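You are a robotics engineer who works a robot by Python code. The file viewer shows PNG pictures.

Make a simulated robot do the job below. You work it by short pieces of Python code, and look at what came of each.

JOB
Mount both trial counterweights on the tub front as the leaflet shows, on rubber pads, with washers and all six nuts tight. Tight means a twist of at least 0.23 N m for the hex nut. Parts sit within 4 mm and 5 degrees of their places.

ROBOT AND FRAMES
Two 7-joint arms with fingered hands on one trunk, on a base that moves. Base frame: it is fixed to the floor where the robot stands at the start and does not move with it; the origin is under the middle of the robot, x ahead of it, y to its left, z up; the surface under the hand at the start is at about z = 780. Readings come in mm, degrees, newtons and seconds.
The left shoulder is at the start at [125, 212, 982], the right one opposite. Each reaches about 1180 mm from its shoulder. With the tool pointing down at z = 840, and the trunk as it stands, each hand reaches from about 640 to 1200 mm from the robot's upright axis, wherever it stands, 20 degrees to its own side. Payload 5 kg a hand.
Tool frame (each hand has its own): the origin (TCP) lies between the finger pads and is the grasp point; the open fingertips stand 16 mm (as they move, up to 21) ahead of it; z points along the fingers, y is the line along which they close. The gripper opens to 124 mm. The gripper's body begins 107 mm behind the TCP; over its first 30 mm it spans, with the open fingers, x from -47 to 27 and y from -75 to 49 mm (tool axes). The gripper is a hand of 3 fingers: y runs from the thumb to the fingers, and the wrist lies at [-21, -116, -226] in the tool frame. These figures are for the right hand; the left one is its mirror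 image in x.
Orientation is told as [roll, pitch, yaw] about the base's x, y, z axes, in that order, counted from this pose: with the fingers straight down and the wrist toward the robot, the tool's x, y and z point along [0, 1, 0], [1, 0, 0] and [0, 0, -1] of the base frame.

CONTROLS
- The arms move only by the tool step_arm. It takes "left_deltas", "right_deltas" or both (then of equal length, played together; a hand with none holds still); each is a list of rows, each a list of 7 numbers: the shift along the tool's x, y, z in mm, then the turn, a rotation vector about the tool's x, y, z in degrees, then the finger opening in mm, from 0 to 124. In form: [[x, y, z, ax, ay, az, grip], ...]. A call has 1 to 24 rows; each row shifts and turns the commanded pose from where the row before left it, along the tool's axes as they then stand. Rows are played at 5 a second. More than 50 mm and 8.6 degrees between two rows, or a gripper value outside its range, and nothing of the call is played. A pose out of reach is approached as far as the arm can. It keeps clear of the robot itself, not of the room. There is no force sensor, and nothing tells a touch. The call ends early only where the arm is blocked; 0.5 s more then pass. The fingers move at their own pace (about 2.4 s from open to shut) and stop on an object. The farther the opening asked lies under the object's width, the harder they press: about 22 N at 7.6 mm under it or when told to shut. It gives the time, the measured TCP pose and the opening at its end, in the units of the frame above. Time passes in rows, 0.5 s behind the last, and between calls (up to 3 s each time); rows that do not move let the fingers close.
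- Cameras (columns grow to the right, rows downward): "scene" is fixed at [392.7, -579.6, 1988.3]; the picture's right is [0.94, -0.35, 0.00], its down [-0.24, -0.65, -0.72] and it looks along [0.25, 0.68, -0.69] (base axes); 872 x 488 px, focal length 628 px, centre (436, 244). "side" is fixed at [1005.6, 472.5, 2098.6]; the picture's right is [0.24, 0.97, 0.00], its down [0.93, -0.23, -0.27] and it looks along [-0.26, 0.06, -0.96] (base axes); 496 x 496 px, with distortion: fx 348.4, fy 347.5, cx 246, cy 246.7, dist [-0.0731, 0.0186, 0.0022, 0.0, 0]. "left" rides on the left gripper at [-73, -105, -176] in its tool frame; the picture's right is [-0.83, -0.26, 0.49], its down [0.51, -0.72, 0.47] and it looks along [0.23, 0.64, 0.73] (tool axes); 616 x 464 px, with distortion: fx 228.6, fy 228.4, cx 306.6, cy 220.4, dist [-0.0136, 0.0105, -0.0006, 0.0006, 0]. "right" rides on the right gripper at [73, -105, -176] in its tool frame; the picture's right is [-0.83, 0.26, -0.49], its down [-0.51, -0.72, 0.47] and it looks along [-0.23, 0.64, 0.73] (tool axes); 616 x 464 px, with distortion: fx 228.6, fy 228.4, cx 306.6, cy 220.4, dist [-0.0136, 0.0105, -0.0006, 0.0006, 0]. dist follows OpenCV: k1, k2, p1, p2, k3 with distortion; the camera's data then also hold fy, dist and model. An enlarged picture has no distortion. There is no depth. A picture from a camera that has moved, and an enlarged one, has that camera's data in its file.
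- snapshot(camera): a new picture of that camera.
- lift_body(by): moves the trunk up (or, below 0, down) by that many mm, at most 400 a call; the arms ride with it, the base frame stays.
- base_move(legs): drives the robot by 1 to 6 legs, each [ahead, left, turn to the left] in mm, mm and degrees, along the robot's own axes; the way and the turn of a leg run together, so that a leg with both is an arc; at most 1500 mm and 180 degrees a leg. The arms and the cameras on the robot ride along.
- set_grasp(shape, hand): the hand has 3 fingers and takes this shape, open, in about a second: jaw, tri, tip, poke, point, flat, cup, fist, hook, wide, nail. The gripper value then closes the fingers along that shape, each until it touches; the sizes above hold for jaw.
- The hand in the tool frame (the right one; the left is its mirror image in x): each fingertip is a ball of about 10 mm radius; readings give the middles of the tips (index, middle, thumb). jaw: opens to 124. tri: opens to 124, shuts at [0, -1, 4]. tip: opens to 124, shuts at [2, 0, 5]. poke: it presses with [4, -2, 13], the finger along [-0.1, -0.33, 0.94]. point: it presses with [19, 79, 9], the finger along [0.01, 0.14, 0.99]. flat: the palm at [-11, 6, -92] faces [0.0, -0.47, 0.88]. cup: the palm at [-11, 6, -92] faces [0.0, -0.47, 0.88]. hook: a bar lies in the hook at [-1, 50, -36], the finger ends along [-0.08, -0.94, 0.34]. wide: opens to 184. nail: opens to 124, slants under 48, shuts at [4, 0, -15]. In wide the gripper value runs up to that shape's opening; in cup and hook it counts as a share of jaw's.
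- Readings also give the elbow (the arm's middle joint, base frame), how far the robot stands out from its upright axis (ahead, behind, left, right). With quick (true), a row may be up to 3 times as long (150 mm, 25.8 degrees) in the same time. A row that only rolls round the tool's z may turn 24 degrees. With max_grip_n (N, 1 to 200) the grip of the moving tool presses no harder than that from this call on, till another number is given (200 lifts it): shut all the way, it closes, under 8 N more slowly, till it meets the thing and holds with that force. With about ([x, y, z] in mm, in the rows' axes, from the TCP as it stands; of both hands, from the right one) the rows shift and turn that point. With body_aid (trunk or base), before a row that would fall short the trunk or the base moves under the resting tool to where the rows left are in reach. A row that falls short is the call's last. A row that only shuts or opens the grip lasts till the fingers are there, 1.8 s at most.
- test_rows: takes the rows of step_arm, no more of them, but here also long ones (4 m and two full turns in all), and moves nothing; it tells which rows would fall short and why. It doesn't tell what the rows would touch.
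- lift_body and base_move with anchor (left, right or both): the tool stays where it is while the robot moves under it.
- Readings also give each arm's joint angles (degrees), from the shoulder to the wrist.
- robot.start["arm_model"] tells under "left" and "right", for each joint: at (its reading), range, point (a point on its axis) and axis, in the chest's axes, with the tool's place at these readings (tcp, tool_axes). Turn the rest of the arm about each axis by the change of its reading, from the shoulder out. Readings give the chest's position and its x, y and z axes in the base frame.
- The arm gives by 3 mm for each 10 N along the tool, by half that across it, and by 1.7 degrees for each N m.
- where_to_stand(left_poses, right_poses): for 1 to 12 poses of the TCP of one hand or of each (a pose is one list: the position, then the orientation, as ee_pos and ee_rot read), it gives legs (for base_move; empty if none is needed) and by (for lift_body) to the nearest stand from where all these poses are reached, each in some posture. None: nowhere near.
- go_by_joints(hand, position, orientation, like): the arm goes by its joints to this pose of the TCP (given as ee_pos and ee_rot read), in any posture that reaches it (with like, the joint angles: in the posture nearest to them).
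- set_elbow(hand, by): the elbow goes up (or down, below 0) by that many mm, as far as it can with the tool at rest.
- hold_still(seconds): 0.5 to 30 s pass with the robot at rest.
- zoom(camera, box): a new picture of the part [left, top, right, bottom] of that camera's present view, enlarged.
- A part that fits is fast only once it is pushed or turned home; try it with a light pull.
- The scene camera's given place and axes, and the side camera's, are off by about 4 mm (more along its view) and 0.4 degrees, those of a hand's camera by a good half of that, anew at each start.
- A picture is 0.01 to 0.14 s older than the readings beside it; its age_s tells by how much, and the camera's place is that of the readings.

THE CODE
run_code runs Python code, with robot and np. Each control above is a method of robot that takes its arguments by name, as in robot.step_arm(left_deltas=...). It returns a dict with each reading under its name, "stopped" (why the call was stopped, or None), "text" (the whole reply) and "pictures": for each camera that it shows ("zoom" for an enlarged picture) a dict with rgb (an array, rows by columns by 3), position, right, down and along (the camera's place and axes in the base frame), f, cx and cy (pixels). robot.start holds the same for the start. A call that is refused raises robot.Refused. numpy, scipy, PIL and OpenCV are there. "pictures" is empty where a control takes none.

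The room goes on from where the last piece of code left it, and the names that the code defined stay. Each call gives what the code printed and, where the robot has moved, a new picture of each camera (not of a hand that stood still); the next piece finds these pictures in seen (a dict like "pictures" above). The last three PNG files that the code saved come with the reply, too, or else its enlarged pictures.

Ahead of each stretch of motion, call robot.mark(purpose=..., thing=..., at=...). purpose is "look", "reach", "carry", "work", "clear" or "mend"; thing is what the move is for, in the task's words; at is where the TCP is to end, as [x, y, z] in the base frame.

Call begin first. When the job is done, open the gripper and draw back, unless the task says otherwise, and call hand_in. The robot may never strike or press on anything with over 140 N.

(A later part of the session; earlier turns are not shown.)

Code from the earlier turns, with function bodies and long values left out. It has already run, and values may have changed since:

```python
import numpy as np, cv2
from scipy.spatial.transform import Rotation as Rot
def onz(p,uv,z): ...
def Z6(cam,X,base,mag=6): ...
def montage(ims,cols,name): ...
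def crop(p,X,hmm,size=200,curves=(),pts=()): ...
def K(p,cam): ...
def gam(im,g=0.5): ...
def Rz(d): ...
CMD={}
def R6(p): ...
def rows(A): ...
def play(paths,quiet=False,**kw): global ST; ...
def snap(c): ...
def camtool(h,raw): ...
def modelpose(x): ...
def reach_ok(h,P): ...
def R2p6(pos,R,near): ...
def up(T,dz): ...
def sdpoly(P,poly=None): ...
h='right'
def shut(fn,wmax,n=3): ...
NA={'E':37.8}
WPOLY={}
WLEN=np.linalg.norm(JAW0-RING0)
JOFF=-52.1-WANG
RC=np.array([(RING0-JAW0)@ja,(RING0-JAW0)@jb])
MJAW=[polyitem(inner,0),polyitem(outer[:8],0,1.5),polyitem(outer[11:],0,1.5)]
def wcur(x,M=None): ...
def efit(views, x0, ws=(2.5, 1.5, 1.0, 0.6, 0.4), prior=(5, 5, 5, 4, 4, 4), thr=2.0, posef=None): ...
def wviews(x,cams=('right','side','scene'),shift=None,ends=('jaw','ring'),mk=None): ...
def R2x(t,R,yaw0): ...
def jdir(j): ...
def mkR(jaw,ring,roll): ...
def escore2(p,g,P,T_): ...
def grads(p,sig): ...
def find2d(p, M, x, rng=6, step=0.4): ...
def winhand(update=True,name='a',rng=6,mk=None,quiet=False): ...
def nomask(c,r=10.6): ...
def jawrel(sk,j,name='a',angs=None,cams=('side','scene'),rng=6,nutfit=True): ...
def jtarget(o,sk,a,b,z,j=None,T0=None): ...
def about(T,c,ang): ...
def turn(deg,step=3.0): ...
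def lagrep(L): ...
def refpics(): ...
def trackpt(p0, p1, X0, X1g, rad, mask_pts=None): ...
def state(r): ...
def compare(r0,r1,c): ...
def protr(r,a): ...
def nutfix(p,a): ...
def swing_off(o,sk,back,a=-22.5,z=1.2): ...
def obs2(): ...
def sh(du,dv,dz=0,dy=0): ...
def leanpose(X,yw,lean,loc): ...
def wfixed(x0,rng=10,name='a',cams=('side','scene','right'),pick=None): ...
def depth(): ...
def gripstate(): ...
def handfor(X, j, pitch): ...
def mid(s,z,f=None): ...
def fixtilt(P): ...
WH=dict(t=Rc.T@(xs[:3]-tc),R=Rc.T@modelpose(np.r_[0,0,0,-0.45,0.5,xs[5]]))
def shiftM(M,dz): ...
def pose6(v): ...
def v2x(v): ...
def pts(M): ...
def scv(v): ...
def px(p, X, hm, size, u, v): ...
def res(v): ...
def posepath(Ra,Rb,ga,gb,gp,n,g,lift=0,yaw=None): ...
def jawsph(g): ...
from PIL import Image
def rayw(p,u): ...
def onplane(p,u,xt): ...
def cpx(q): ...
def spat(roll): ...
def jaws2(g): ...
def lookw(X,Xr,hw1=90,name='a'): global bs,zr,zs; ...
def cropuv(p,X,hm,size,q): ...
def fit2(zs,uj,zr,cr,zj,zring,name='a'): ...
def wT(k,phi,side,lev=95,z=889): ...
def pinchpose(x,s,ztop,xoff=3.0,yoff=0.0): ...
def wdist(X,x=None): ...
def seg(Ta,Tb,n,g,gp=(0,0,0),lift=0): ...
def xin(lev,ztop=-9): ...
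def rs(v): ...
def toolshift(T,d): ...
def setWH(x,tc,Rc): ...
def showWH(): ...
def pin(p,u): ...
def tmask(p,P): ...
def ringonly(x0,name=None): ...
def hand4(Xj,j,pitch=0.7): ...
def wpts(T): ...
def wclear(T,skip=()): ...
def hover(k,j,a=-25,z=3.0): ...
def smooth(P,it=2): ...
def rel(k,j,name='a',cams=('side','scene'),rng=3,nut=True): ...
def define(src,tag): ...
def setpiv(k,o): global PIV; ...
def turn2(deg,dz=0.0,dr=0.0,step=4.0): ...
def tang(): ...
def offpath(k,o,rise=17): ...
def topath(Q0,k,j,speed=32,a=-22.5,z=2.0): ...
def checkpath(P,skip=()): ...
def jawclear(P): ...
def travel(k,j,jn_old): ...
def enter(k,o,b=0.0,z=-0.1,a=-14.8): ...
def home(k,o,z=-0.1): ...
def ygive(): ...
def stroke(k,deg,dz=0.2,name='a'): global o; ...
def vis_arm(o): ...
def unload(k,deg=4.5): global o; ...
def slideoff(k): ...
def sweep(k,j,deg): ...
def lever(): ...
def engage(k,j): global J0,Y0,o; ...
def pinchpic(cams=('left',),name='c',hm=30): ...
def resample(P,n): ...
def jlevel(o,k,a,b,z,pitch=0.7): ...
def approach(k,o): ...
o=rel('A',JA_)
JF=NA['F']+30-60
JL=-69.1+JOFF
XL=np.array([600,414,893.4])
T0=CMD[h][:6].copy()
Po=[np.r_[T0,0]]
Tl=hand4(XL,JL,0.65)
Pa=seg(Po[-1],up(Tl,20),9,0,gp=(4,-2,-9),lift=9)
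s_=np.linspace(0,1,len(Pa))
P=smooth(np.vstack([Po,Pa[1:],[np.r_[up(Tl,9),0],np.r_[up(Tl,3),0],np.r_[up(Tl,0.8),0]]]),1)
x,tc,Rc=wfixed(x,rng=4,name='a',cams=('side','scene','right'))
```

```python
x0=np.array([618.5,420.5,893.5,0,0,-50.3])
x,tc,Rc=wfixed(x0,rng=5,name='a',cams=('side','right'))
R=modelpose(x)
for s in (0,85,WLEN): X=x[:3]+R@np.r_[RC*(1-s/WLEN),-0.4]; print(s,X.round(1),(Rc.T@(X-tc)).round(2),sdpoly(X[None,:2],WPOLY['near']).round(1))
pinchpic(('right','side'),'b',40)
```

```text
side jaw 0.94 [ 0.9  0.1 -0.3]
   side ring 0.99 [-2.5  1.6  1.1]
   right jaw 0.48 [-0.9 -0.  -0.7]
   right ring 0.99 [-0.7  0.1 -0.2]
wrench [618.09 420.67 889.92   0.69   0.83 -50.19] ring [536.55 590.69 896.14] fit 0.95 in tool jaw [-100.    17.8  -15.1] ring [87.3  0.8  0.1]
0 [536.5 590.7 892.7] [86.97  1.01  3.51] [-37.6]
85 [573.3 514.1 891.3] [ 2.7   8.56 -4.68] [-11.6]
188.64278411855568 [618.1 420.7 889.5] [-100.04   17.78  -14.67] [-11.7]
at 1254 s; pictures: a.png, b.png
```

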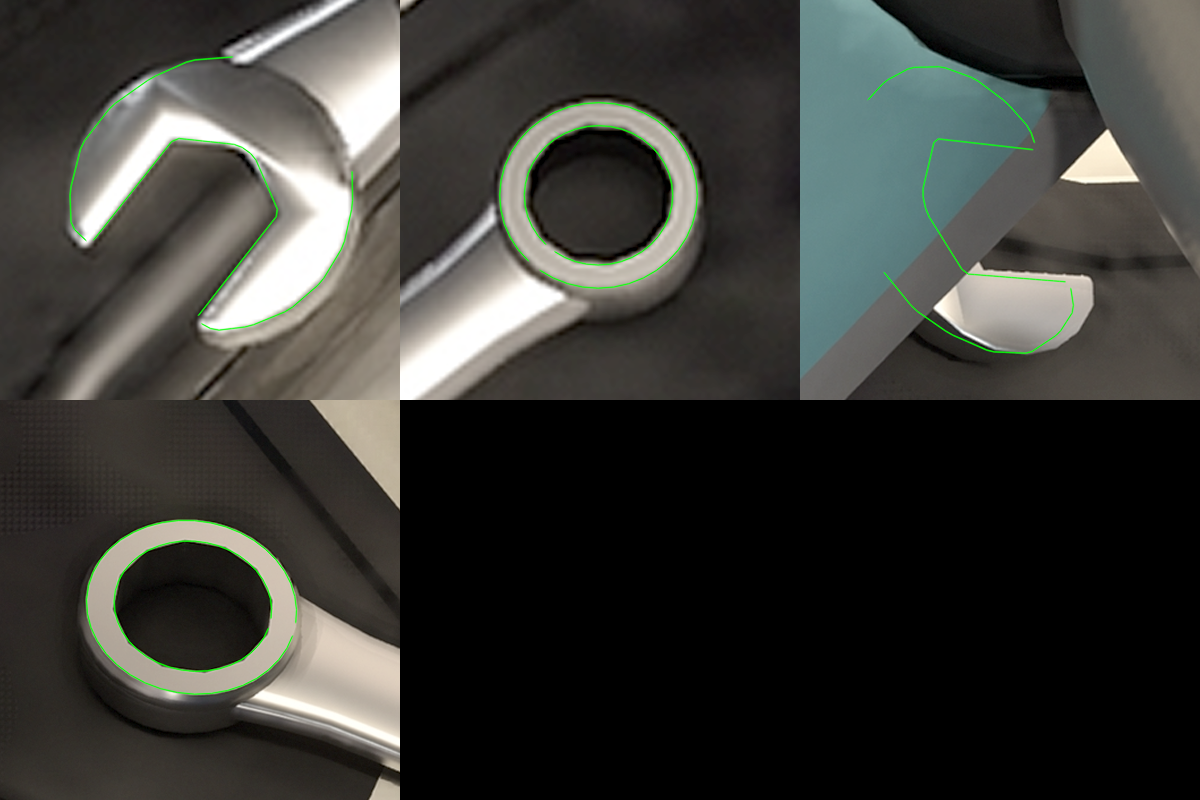

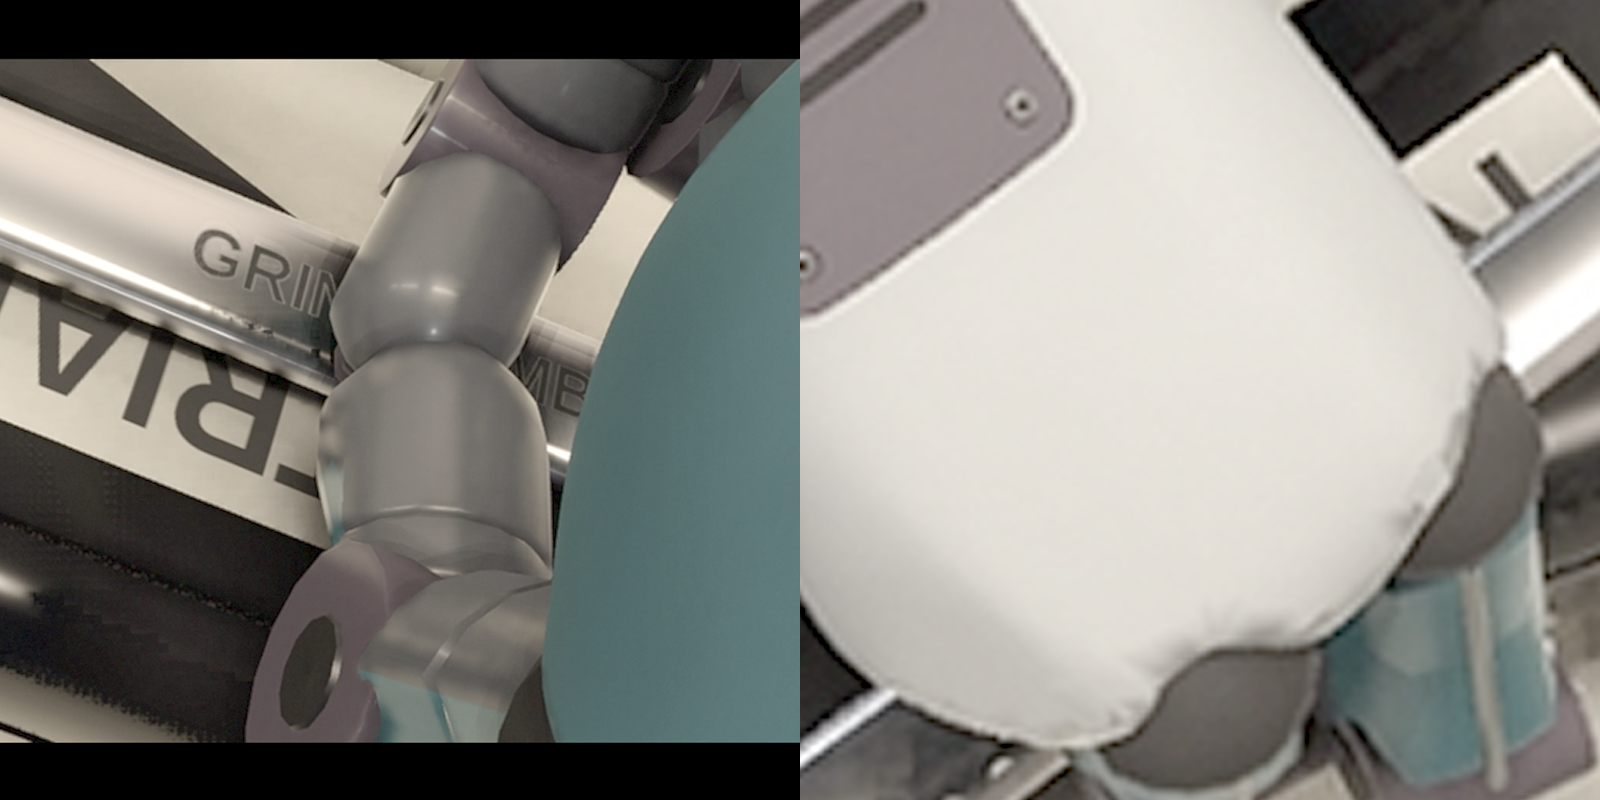

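```python
XW=x.copy(); a_=XW[5]-JOFF; n_=np.r_[-np.sin(np.radians(a_)),np.cos(np.radians(a_)),0]
XW=R2x(np.r_[619.2,420.6,893.1],Rot.from_rotvec(np.radians(0.65)*n_).as_matrix()@Rz(XW[5]+0.25),XW[5]); print(XW.round(2),(XW[:3]+modelpose(XW)@np.r_[RC,3]).round(1))
T1=pinchpose(XW,84,1.0,xoff=4.0,yoff=-1.8); T0=CMD[h][:6].copy()
P=np.vstack([[np.r_[T0,0],np.r_[up(T0,4),0],np.r_[up(T0,8),0]],seg(up(T0,8),T1,5,28)[1:]]); print(P.round(1))
robot.mark(purpose='mend',thing='wrench',at=[float(v) for v in pinchpose(XW,84,-10,xoff=4.0,yoff=-1.8)[:3].round(0)])
play({h:P})
x,tc,Rc=wfixed(XW,rng=4,name='a',cams=('side','right'))
def intool(x,tc,Rc):
    R=modelpose(x)
    for s in (0,84,WLEN): X=x[:3]+R@np.r_[RC*(1-s/WLEN),-0.4]; print(round(s),X.round(1),(Rc.T@(X-tc)).round(2))
intool(x,tc,Rc); ringonly(x)
```

```text
[619.2  420.6  893.1    0.59   0.28 -49.94] [536.9 590.3 898.2]
[[566.4 509.3 886.9   4.3   5.4  20.3   0. ]
 [566.4 509.3 890.9   4.3   5.4  20.3   0. ]
 [566.4 509.3 894.9   4.3   5.4  20.3   0. ]
 [568.  509.6 894.8   3.7   4.7  21.1  28. ]
 [570.5 510.1 894.7   2.8   3.5  22.4  28. ]
 [573.4 510.7 894.5   1.9   2.2  23.8  28. ]
 [575.9 511.3 894.4   1.1   1.   25.1  28. ]
 [577.5 511.6 894.3   0.6   0.3  25.9  28. ]]
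t 1255.4 right at [575.8  511.2  894.1    0.5    0.58  26.  ] err [-1.69 -0.42 -0.24 -0.09  0.29  0.12] grip 28.3 tips [[3.7, 23.8, -15.0], [-13.5, -4.8, -57.2], [3.1, -24.7, -15.8]] q [94.6, 46.5, -93.9, 133.3, 31.7, -83.4, 88.5] elbow [607.3, 17.5, 1160.1]
   side jaw 0.94 [ 3.5  2.5 -1.2]
   side ring 0.93 [ 3.7  3.2 -1.1]
   right jaw 0.34 [2.2 2.7 0.4]
   right ring 0.92 [3.4 1.2 2.1]
wrench [625.89 423.79 900.91  -2.32   1.48 -49.06] ring [540.96 592.25 899.29] fit 0.73 in tool jaw [-99.9   6.7  -8.7] ring [88.6  3.7 -4.7]
0 [540.9 592.1 895.9] [88.52  3.54 -1.27]
84 [578.7 517.2 898. ] [ 4.59  4.94 -4.42]
189 [625.9 423.8 900.5] [-99.96   6.69  -8.35]
ring in tool [89.11  6.31 -0.29] roll -0.13 pitch corr -1.80 radii [12.96  9.54] rms 0.04
at 1255 s; pictures: scene, right, side, a.png
```

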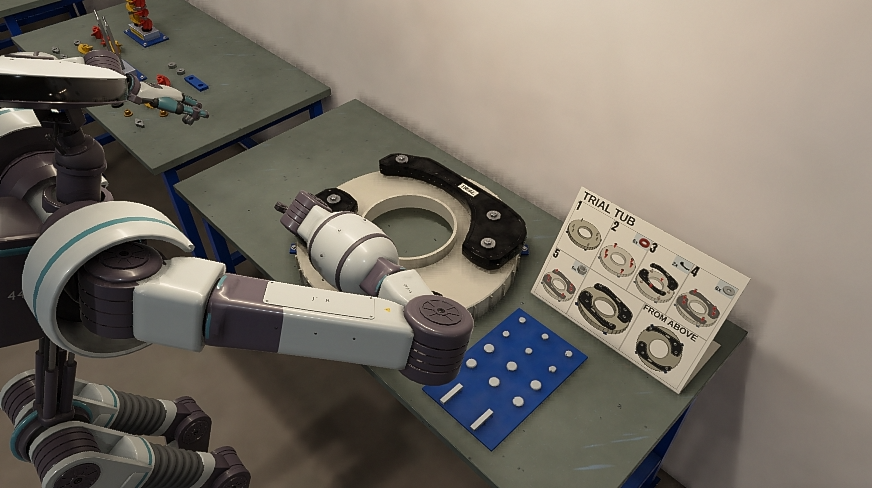

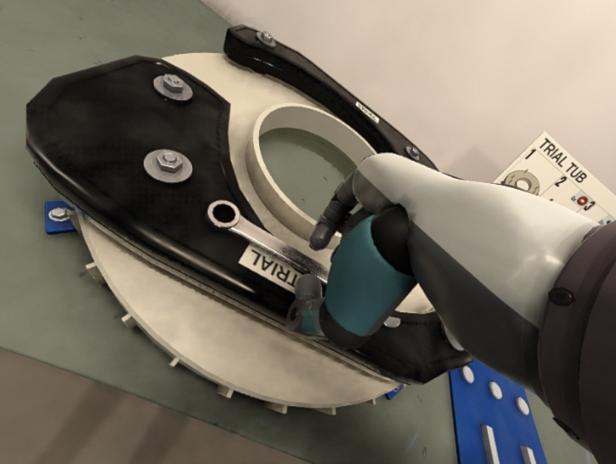

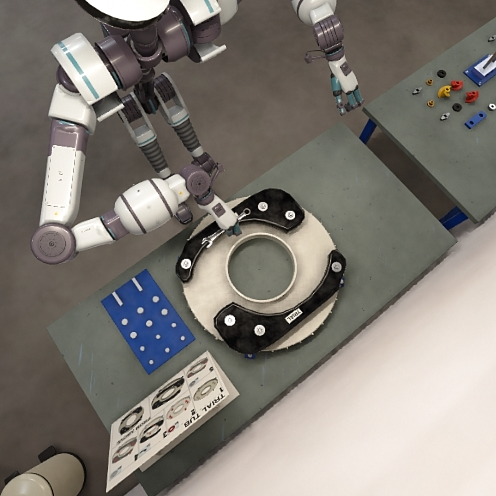

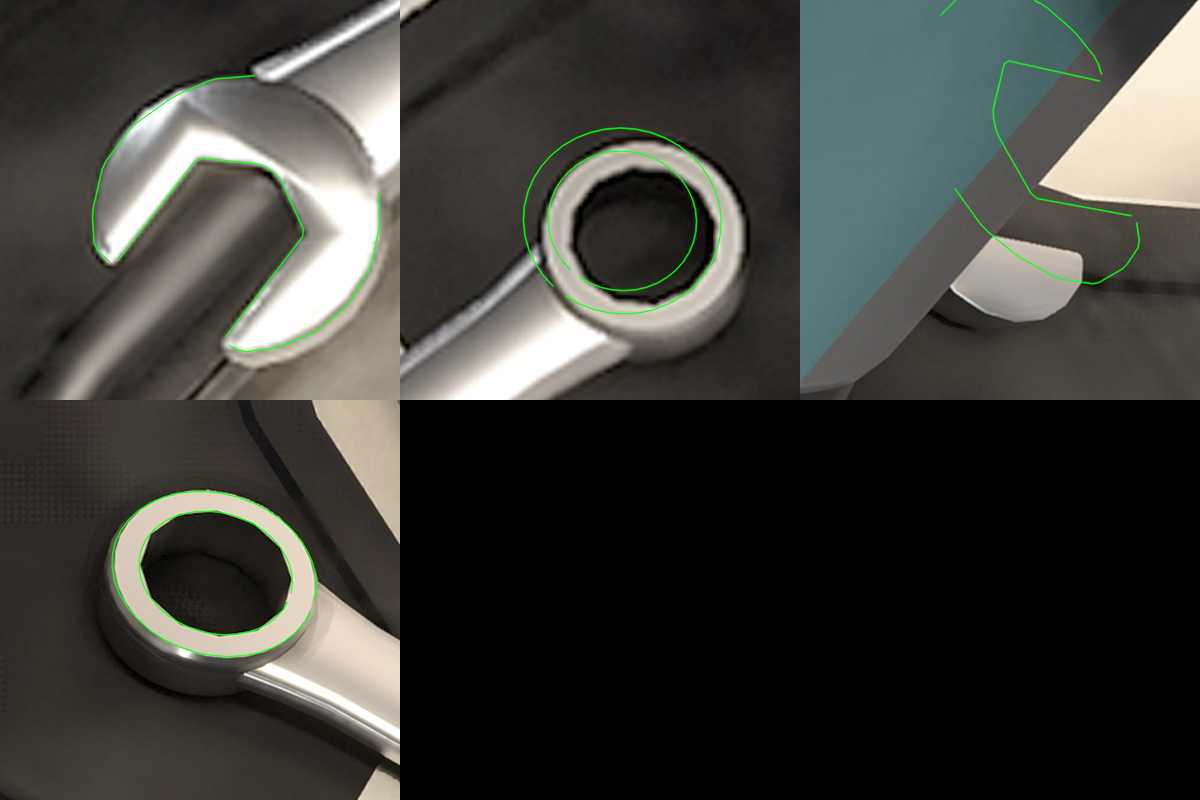

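```python
x0=XW.copy(); x0[:2]+=[3.8,3.6]; x0[5]-=0.25
def flatfit(x0,ztop=893.1,name='a'):
    V_,raw=wviews(x0,cams=('side','right'),mk=tmask); tc,Rc=camtool(h,raw); R0_=modelpose(x0); out={}
    for p,M,sg,mk in V_:
        loc=np.zeros(3) if M is MJAW else np.r_[RC,3]
        D,s=find2d(p,M,x0,4,0.3); x1=x0.copy(); x1[:3]+=D
        xs,fr,_=efit([(p,M,sg,mk)],x1,ws=(1.2,0.8,0.6),prior=(1,1,0.3,0.02,0.02,0.05))
        X=xs[:3]+modelpose(xs)@loc; z=ztop+(R0_@loc)[2]; X=p['position']+(X-p['position'])*(z-p['position'][2])/(X[2]-p['position'][2])
        out[(p['cam'],'jaw' if M is MJAW else 'ring')]=(X,xs,p); print(p['cam'],'jaw' if M is MJAW else 'ring','%.2f %.2f'%(s,fr),X.round(2),'tool',(Rc.T@(X-tc)).round(2))
    montage([gam(crop(p,X,26,400,wcur(xs))[0],0.7) for X,xs,p in out.values()],4,name)
    return out,tc,Rc
ff,tc,Rc=flatfit(x0); print(tc.round(2),CMD[h].round(2))
ringonly(x0)
```

```text
side jaw 0.96 0.90 [623.17 423.4  893.1 ] tool [-99.21   4.12  -0.91]
side ring 0.99 0.39 [540.5  596.74 898.24] tool [92.88  5.21 -3.57]
right jaw 0.34 0.73 [622.68 422.7  893.1 ] tool [-99.63   3.37  -0.91]
right ring 0.98 0.96 [541.51 592.54 898.24] tool [88.66  4.3  -3.62]
[576.23 510.91 893.49] [577.49 511.62 894.34   0.58   0.28  25.88  28.  ]
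ring in tool [89.13  6.33 -0.24] roll -0.09 pitch corr 0.11 radii [12.96  9.54] rms 0.04
at 1255 s; pictures: a.png
```

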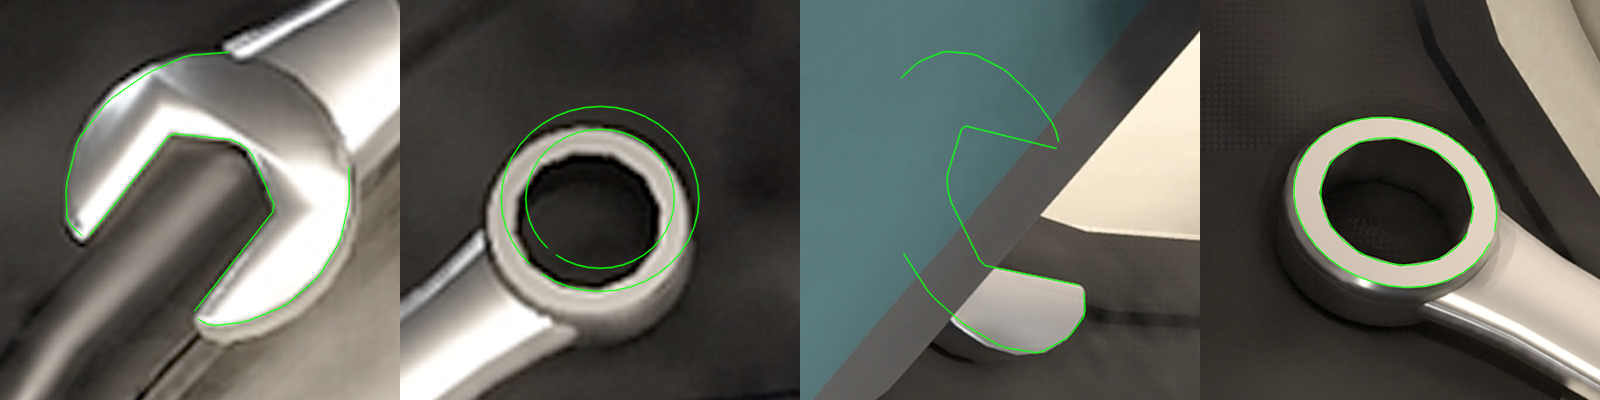

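```python
T0=CMD[h][:6].copy(); Ta=toolshift(T0,[0.3,5.8,1.0]); Ta[5]-=0.9; Tb=toolshift(Ta,[0,0,10.3])
P=np.vstack([seg(T0,Ta,2,28),seg(Ta,Tb,3,28)[1:]]); play({h:P})
x1=R2x(np.r_[623.0,423.1,893.1],modelpose(x0),x0[5]); ff,tc,Rc=flatfit(x1); rg,_=ringonly(x1); print(tc.round(2))
pinchpic(('right',),'b',30)
```

```text
t 1256.7 right at [581.1  514.2  883.     0.5    0.57  25.3 ] err [-1.42 -0.34 -0.05 -0.08  0.29  0.32] grip 28.3 tips [[3.7, 23.8, -15.0], [-13.5, -4.8, -57.2], [3.1, -24.7, -15.8]] q [93.5, 45.9, -94.0, 131.9, 30.6, -82.9, 88.6] elbow [609.2, 22.1, 1155.0]
side jaw 0.95 0.91 [623.29 423.62 893.1 ] tool [-101.05   -2.04  -11.21]
side ring 1.00 1.00 [543.24 594.51 898.24] tool [ 87.72  -1.36 -13.58]
right jaw 0.59 0.75 [622.49 424.12 893.1 ] tool [-100.25   -2.55  -11.2 ]
right ring 0.97 0.96 [542.3  594.3  898.24] tool [ 87.94  -2.31 -13.57]
ring in tool [ 88.27  -0.98 -11.28] roll -0.15 pitch corr -0.08 radii [12.96  9.54] rms 0.04
[581.83 515.96 883.37]
at 1257 s; pictures: scene, right, side, a.png, b.png
```

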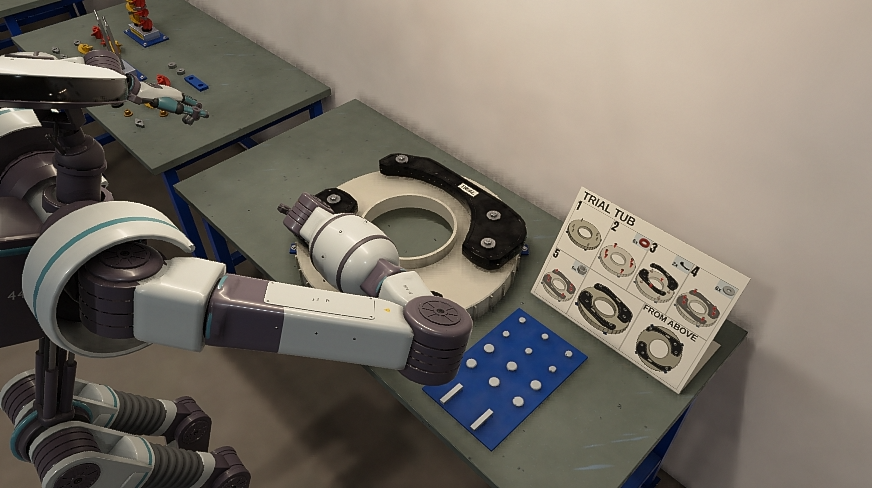

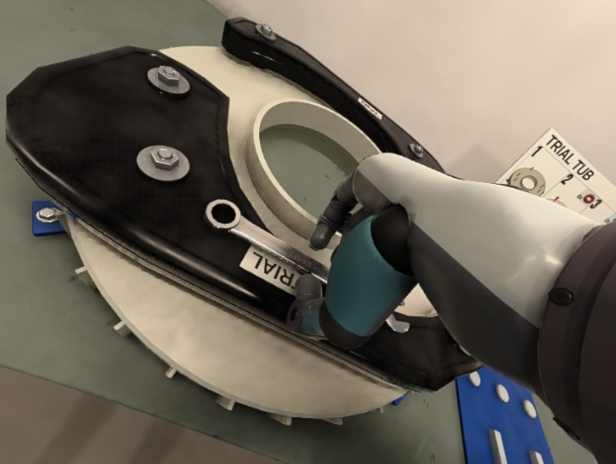

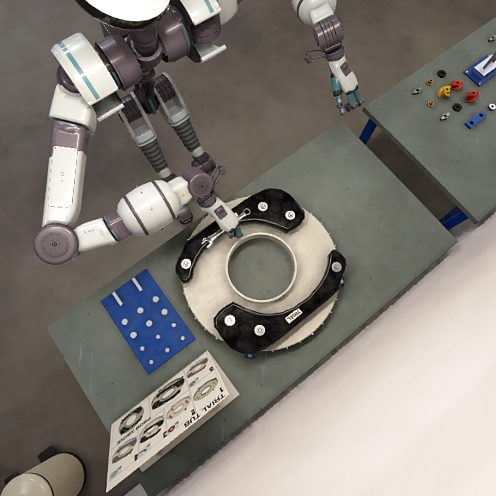

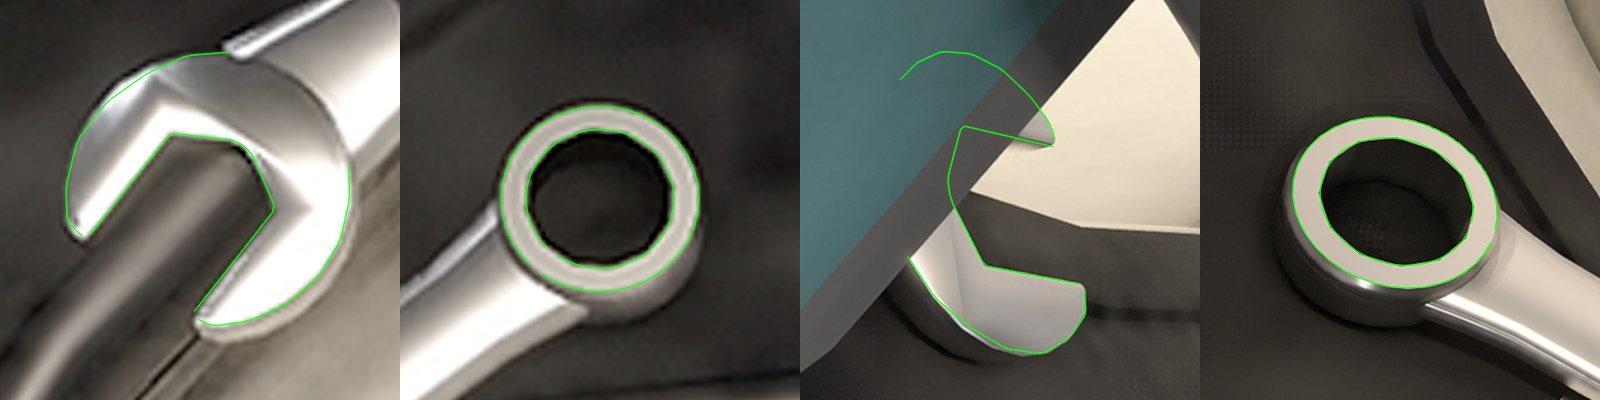

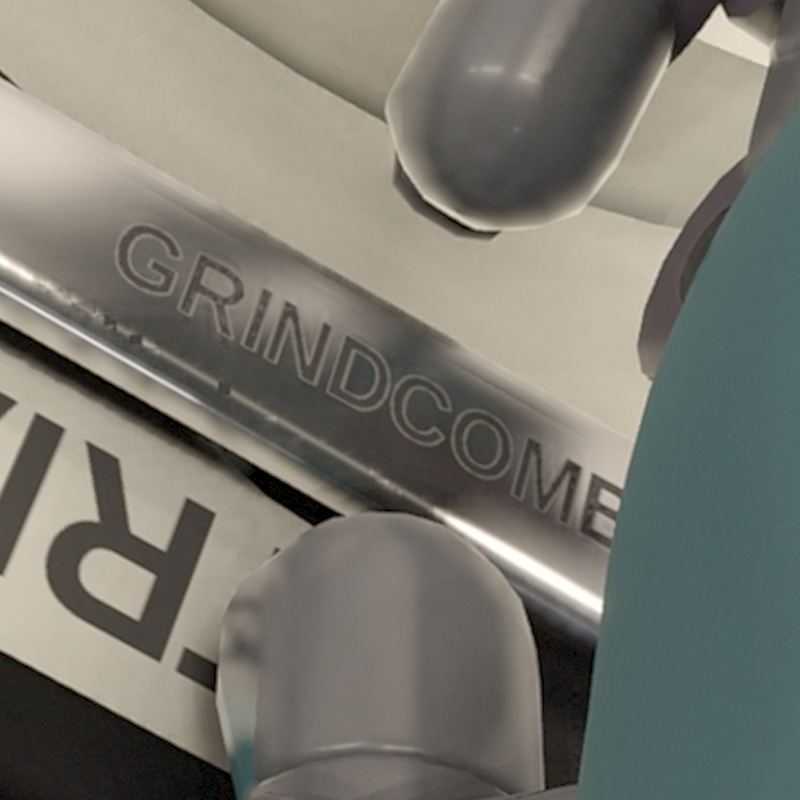

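```python
play({h:seg(CMD[h],toolshift(CMD[h],[0,-0.6,1.2]),2,28)})
w=shut(8,20); w=shut(12,20,1)
tc,Rc=camtool(h,snap(h))
WH.update(t=np.array([-100.3,-1.5,-12.0]),R=Rot.from_rotvec([0,np.radians(-0.9),0]).as_matrix()@np.diag([1.,-1,-1])@Rot.from_rotvec([0,0,-np.arctan2(RC[1],RC[0])]).as_matrix()); showWH()
x,V_,tc,Rc=winhand(mk=tmask,rng=5,name='a'); showWH(); ringonly(x); pinchpic(('right',),'b',30)
```

```text
t 1257.4 right at [579.1  513.7  883.2    0.5    0.57  25.3 ] err [-2.87 -0.6   1.35 -0.08  0.29  0.32] grip 28.3 tips [[3.7, 23.8, -15.0], [-13.5, -4.8, -57.2], [3.1, -24.7, -15.8]] q [93.4, 46.0, -94.1, 132.0, 30.4, -82.9, 88.7] elbow [605.0, 18.6, 1153.9]
width 4.0 [[6.7, 10.6, -14.3], [-13.5, -4.8, -57.2], [2.9, -16.6, -16.2]]
width 0.0 [[7.4, 1.9, -16.0], [-11.8, -4.6, -67.3], [1.6, -11.1, -18.7]]
   lever 104.8 top at pinch y -1.50 z -9.95 | droop(jaw down) -0.9 swivel 0.0 roll 0.0
in hand: jaw [-100.9    -4.32  -14.73] ring [86.87 10.7  -4.17] turn [ 1.23 -3.17  4.6 ] fit 0.18 [np.float64(0.25), np.float64(0.17)]
   lever 104.8 top at pinch y -1.50 z -9.95 | droop(jaw down) -0.9 swivel 0.0 roll 0.0
ring in tool [85.7   7.8  -7.57] roll 3.65 pitch corr -1.36 radii [12.77  9.73] rms 0.16
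at 1260 s; pictures: scene, right, side, a.png, b.png
```

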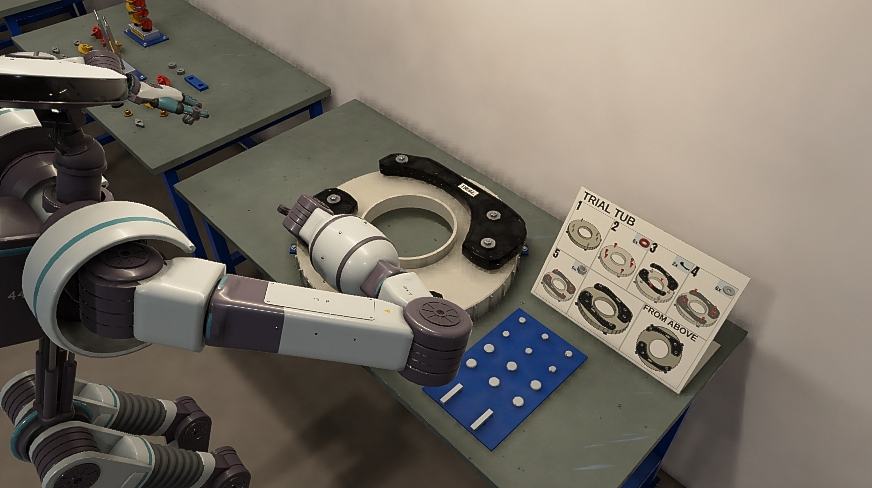

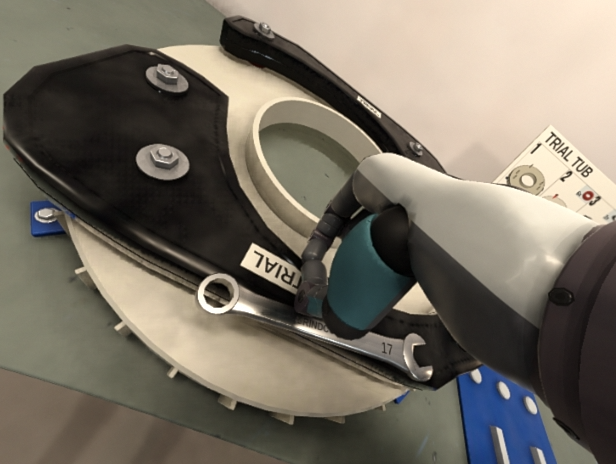

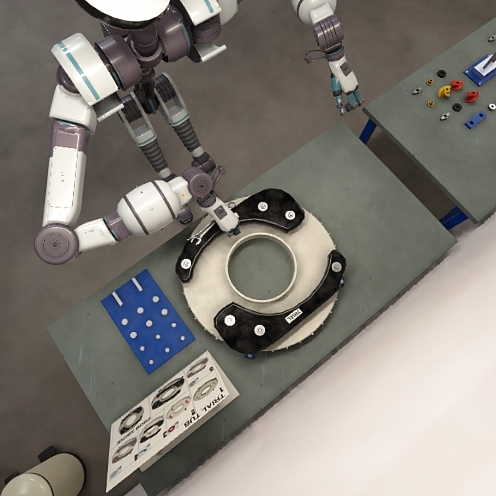

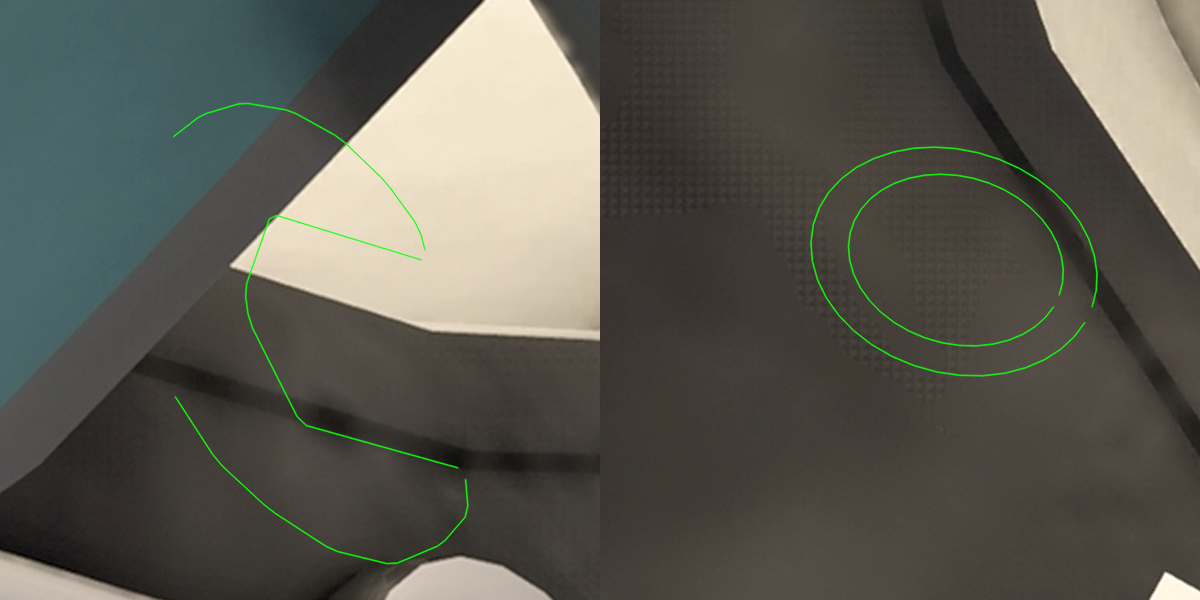

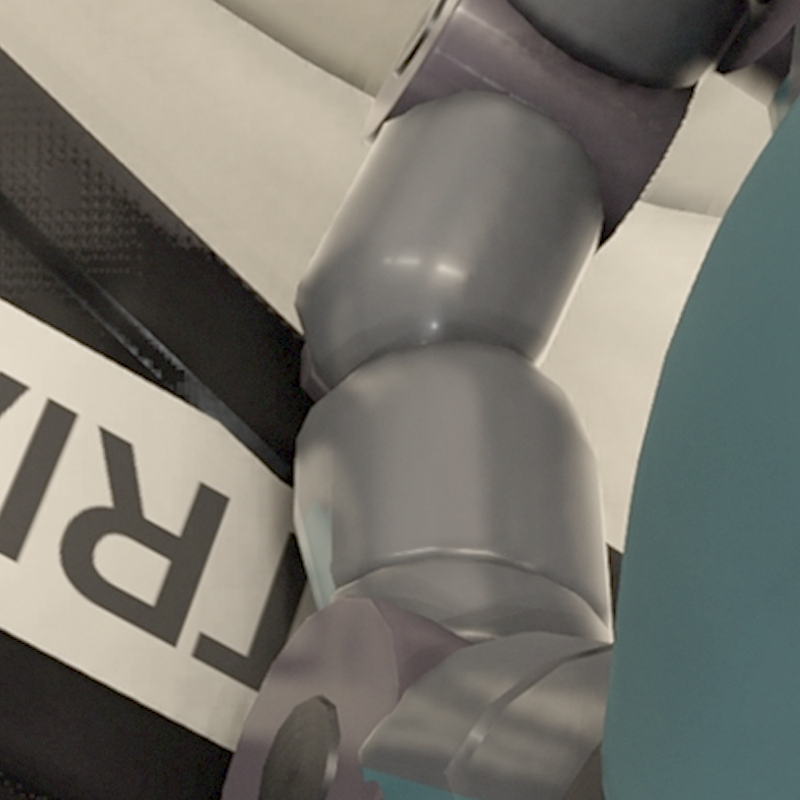

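```python
bs={c:K(snap(c),c) for c in ('scene','side','right','left')}
zr=K(robot.zoom(camera='right',box=[180,235,450,437])['pictures']['zoom'],'right'); zr['cam']='right'
Image.fromarray(gam(zr['rgb'],0.7)).resize((1232,922),Image.LANCZOS).save('a.png')
print(onz(bs['right'],np.array([217,294.]),896),onz(bs['right'],np.array([420,358.]),893))
Xm=np.array([545,480,890.]); ims=[]
for c in ('side','left'):
    z=Z6(c,Xm,bs[c],5 if c=='side' else 3)
    if z is not None: ims.append(gam(crop(K(z,c),Xm,125,800,[])[0],0.6))
montage(ims,len(ims),'b')
```

```text
[[500.33 546.82 896.  ]] [[600.22 387.01 893.  ]]
at 1260 s; pictures: a.png, b.png
```

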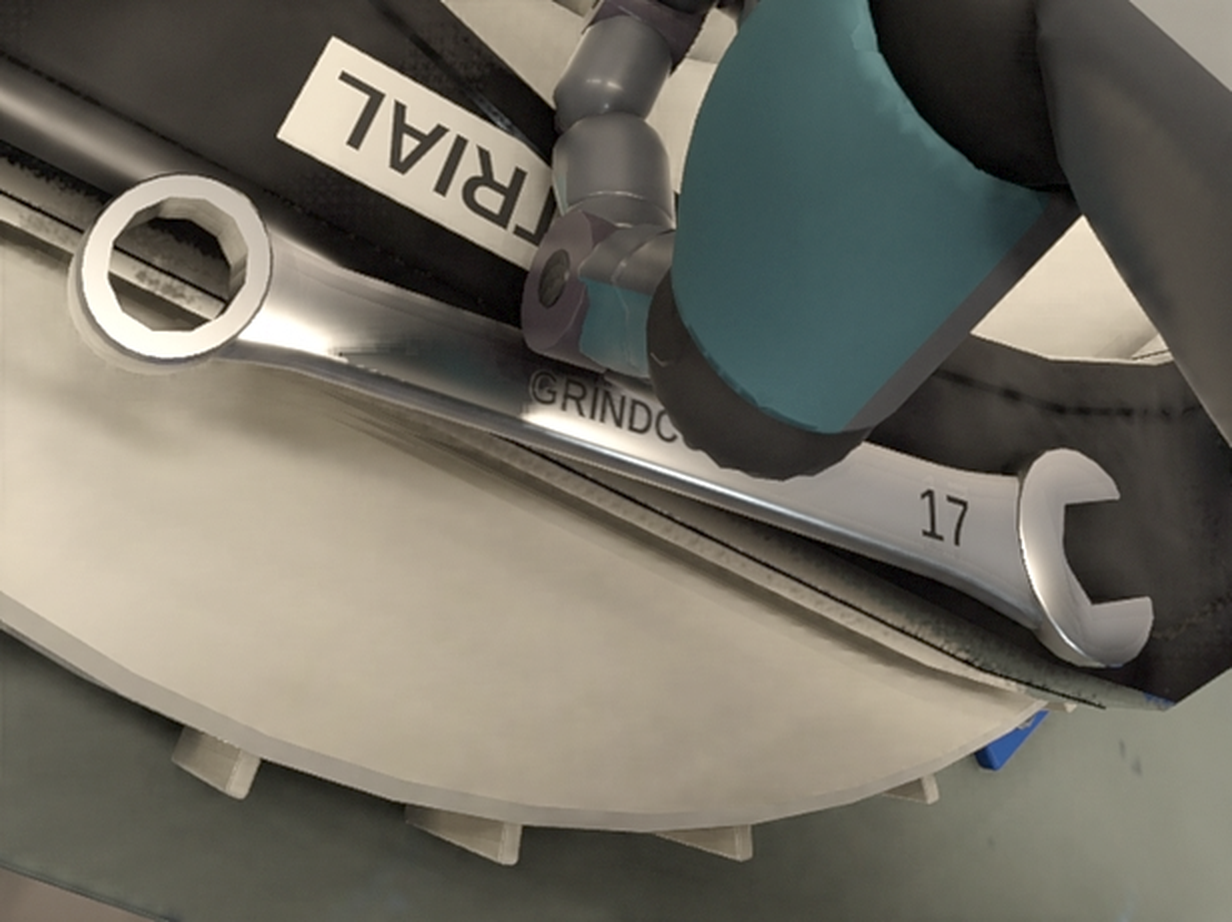

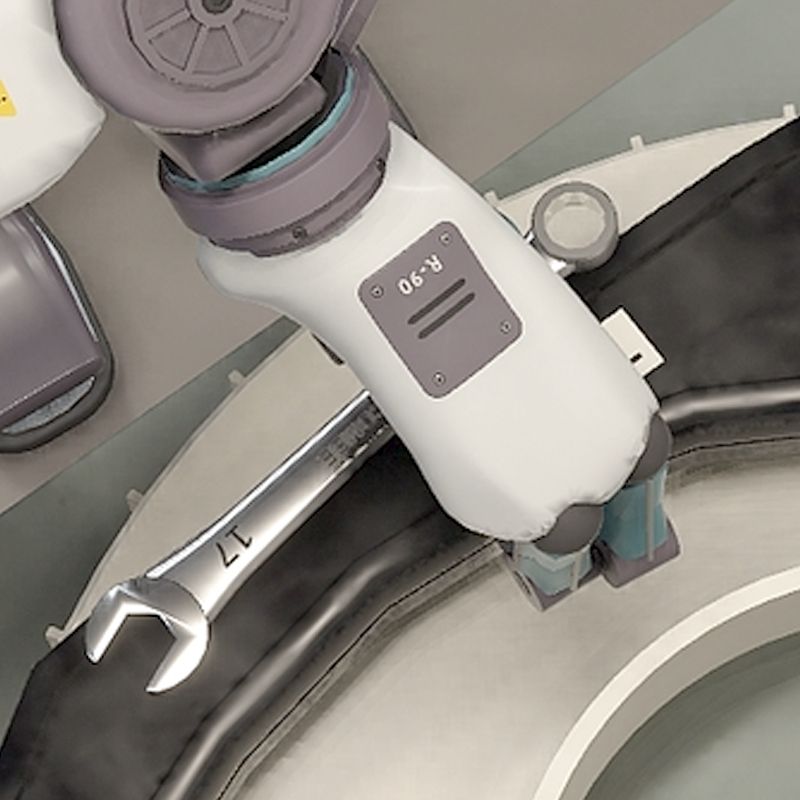

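```python
a_=np.degrees(np.arctan2(387-546.8,600.2-500.3)); x0=np.array([600.2,387,893,0,0,a_+JOFF])
x,tc,Rc=wfixed(x0,rng=5,name='a',cams=('side','right'))
R=modelpose(x); e=R@np.r_[RC,0]/WLEN; print('roll',np.degrees(np.arcsin(np.cross(R[:,2],e)[2])).round(1),'pitch',np.degrees(np.arcsin(e[2])).round(1))
for s in (0,40,60,84,98,120,150,WLEN): X=x[:3]+R@np.r_[RC*(1-s/WLEN),-0.4]; print(round(s),X.round(1),(Rc.T@(X-tc)).round(1),sdpoly(X[None,:2],WPOLY['near']).round(1))
ringonly(x); XW=x.copy()
m=R2p6(tc,Rc,25); Rm=Rc
for xt in (9,12,15): print('thumb DIP axle',onplane(zr,np.array([555,277])/2,xt).round(1))
zq=K(robot.zoom(camera='right',box=[270,275,370,350])['pictures']['zoom'],'right')
Image.fromarray(gam(zq['rgb'],0.55)).resize((1232,924),Image.LANCZOS).save('b.png')
```

```text
side jaw 0.89 [ 3.2  0.7 -1.1]
   side ring 0.96 [ 1.   0.4 -0.4]
   right jaw 0.93 [ 1.1  1.  -0. ]
   right ring 0.99 [ 1.7 -0.6  0.4]
wrench [602.61 386.95 891.96   0.11   0.53 -43.62] ring [502.1  546.55 896.21] fit 0.86 in tool jaw [-125.4  -33.5  -13.1] ring [ 61.7 -57.7 -14.2]
roll 0.4 pitch 0.4
0 [502.1 546.6 892.8] [ 61.6 -57.8 -10.8] [11.9]
40 [523.4 512.7 892.5] [ 22.  -52.6 -11.2] [6.1]
60 [534.  495.8 892.4] [  2.1 -50.1 -11.4] [3.4]
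84 [546.8 475.5 892.3] [-21.7 -47.  -11.7] [0.3]
98 [554.3 463.6 892.2] [-35.6 -45.2 -11.8] [-1.6]
120 [566. 445. 892.] [-57.4 -42.3 -12. ] [-4.5]
150 [582.  419.6 891.8] [-87.1 -38.5 -12.3] [-9.2]
189 [602.6 386.9 891.6] [-125.5  -33.5  -12.7] [-15.7]
ring in tool [ 61.75 -57.67 -13.46] roll -0.55 pitch corr -0.22 radii [12.91  9.59] rms 0.04
thumb DIP axle [  9.  -38.2 -23.6]
thumb DIP axle [ 12.  -41.3 -30.7]
thumb DIP axle [ 15.  -44.4 -37.8]
at 1260 s; pictures: a.png, b.png
```

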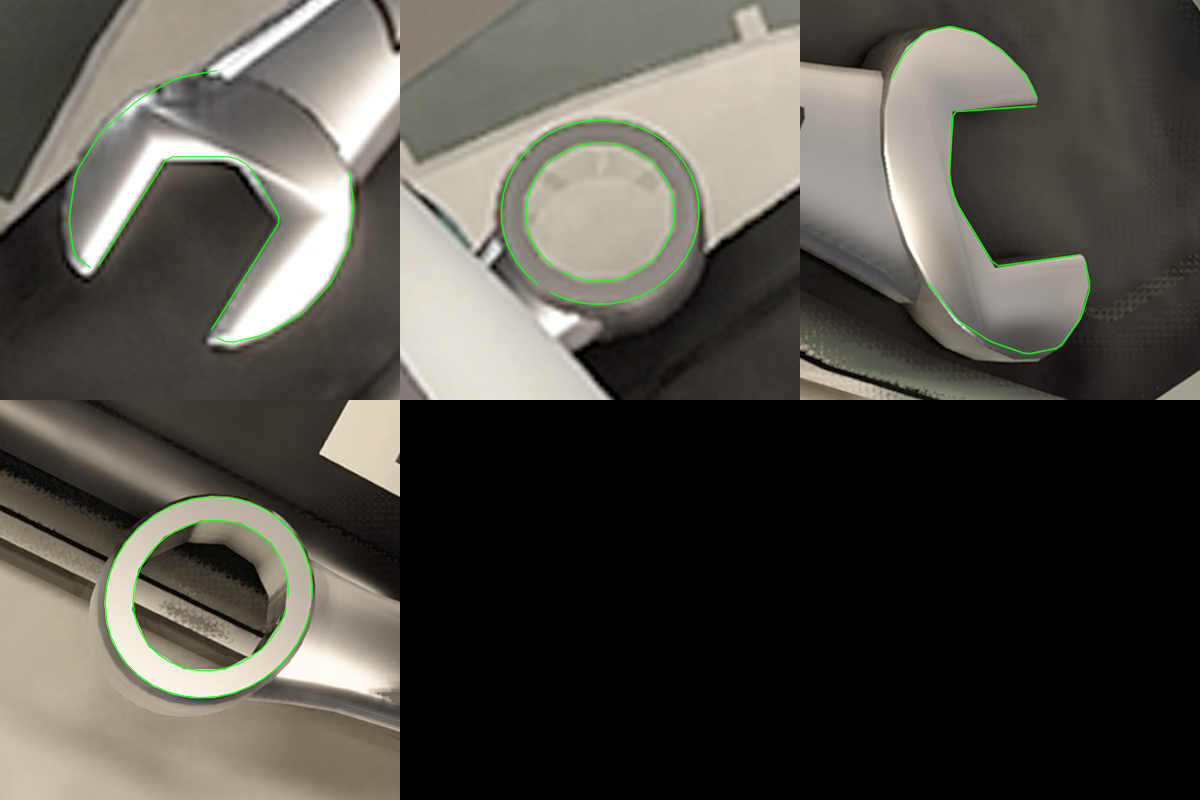

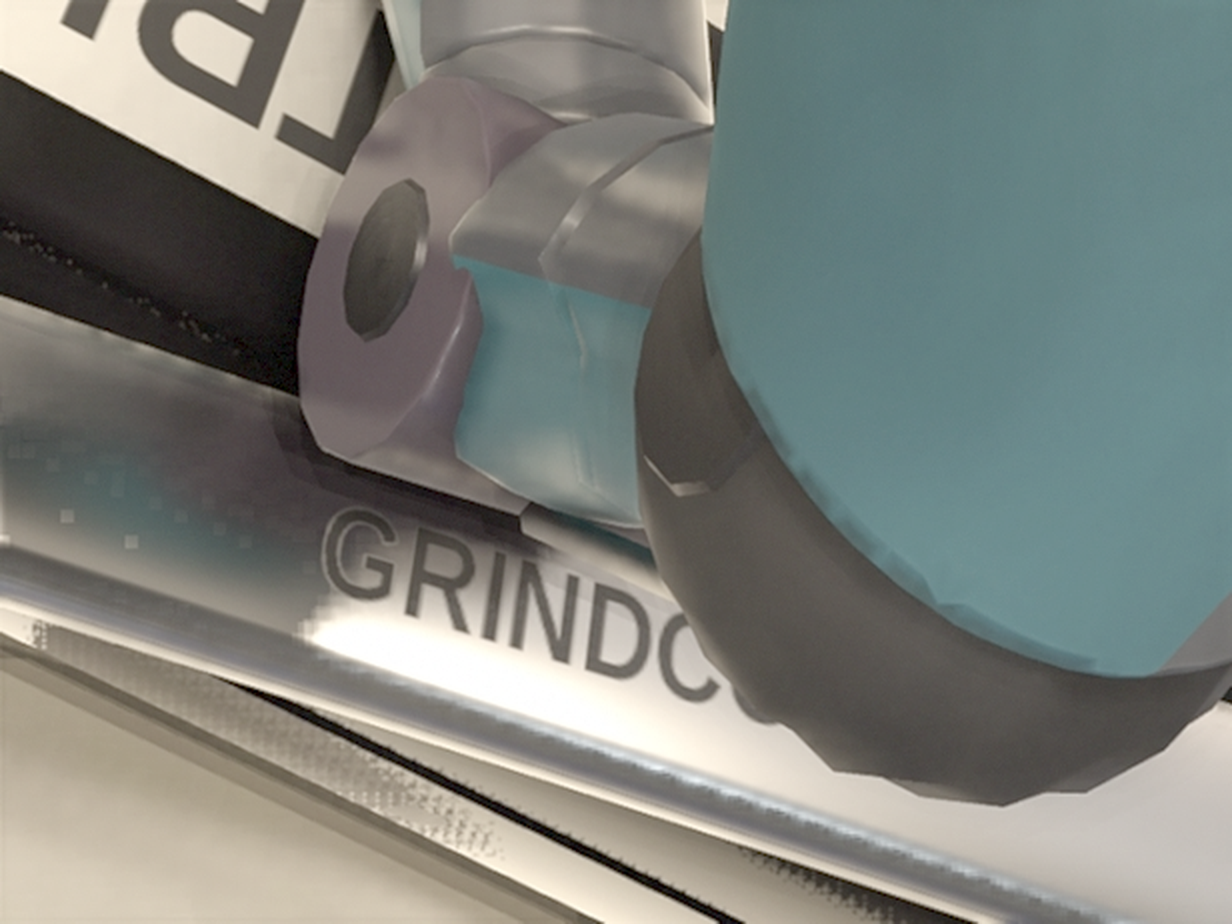

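```python
robot.mark(purpose='mend',thing='wrench',at=[float(v) for v in up(CMD[h],30)[:3].round(0)])
play({h:seg(CMD[h],up(CMD[h][:6],2.5),3,0)})
x,tc,Rc=wfixed(XW,rng=5,name='a',cams=('side','right')); ringonly(x)
zq=K(robot.zoom(camera='right',box=[270,275,370,350])['pictures']['zoom'],'right')
Image.fromarray(gam(zq['rgb'],0.55)).resize((1232,924),Image.LANCZOS).save('b.png')
```

```text
t 1261.0 right at [581.   513.2  883.9    0.86   0.29  24.9 ] err [-0.97 -1.1  -0.45  0.27  0.   -0.08] grip 0.0 tips [[7.3, 3.7, -15.0], [-11.7, -4.3, -69.3], [1.9, -9.4, -16.7]] q [94.1, 46.0, -94.8, 132.1, 30.3, -82.9, 89.6] elbow [607.7, 18.6, 1157.0]
   side jaw 0.92 [ 0.6 -0.4 -0.2]
   side ring 0.97 [-0.9  0.1  0.4]
   right jaw 0.9 [ 0.3 -1.   1.2]
   right ring 0.98 [ 0.3 -1.   0. ]
wrench [602.73 386.17 893.08  -0.06   0.56 -43.57] ring [502.08 545.71 896.9 ] fit 0.86 in tool jaw [-125.3  -34.6  -11. ] ring [ 61.8 -58.8 -11.7]
ring in tool [ 61.86 -58.91 -11.42] roll -0.31 pitch corr -0.19 radii [12.91  9.59] rms 0.03
at 1268 s; pictures: scene, side, a.png, b.png
```

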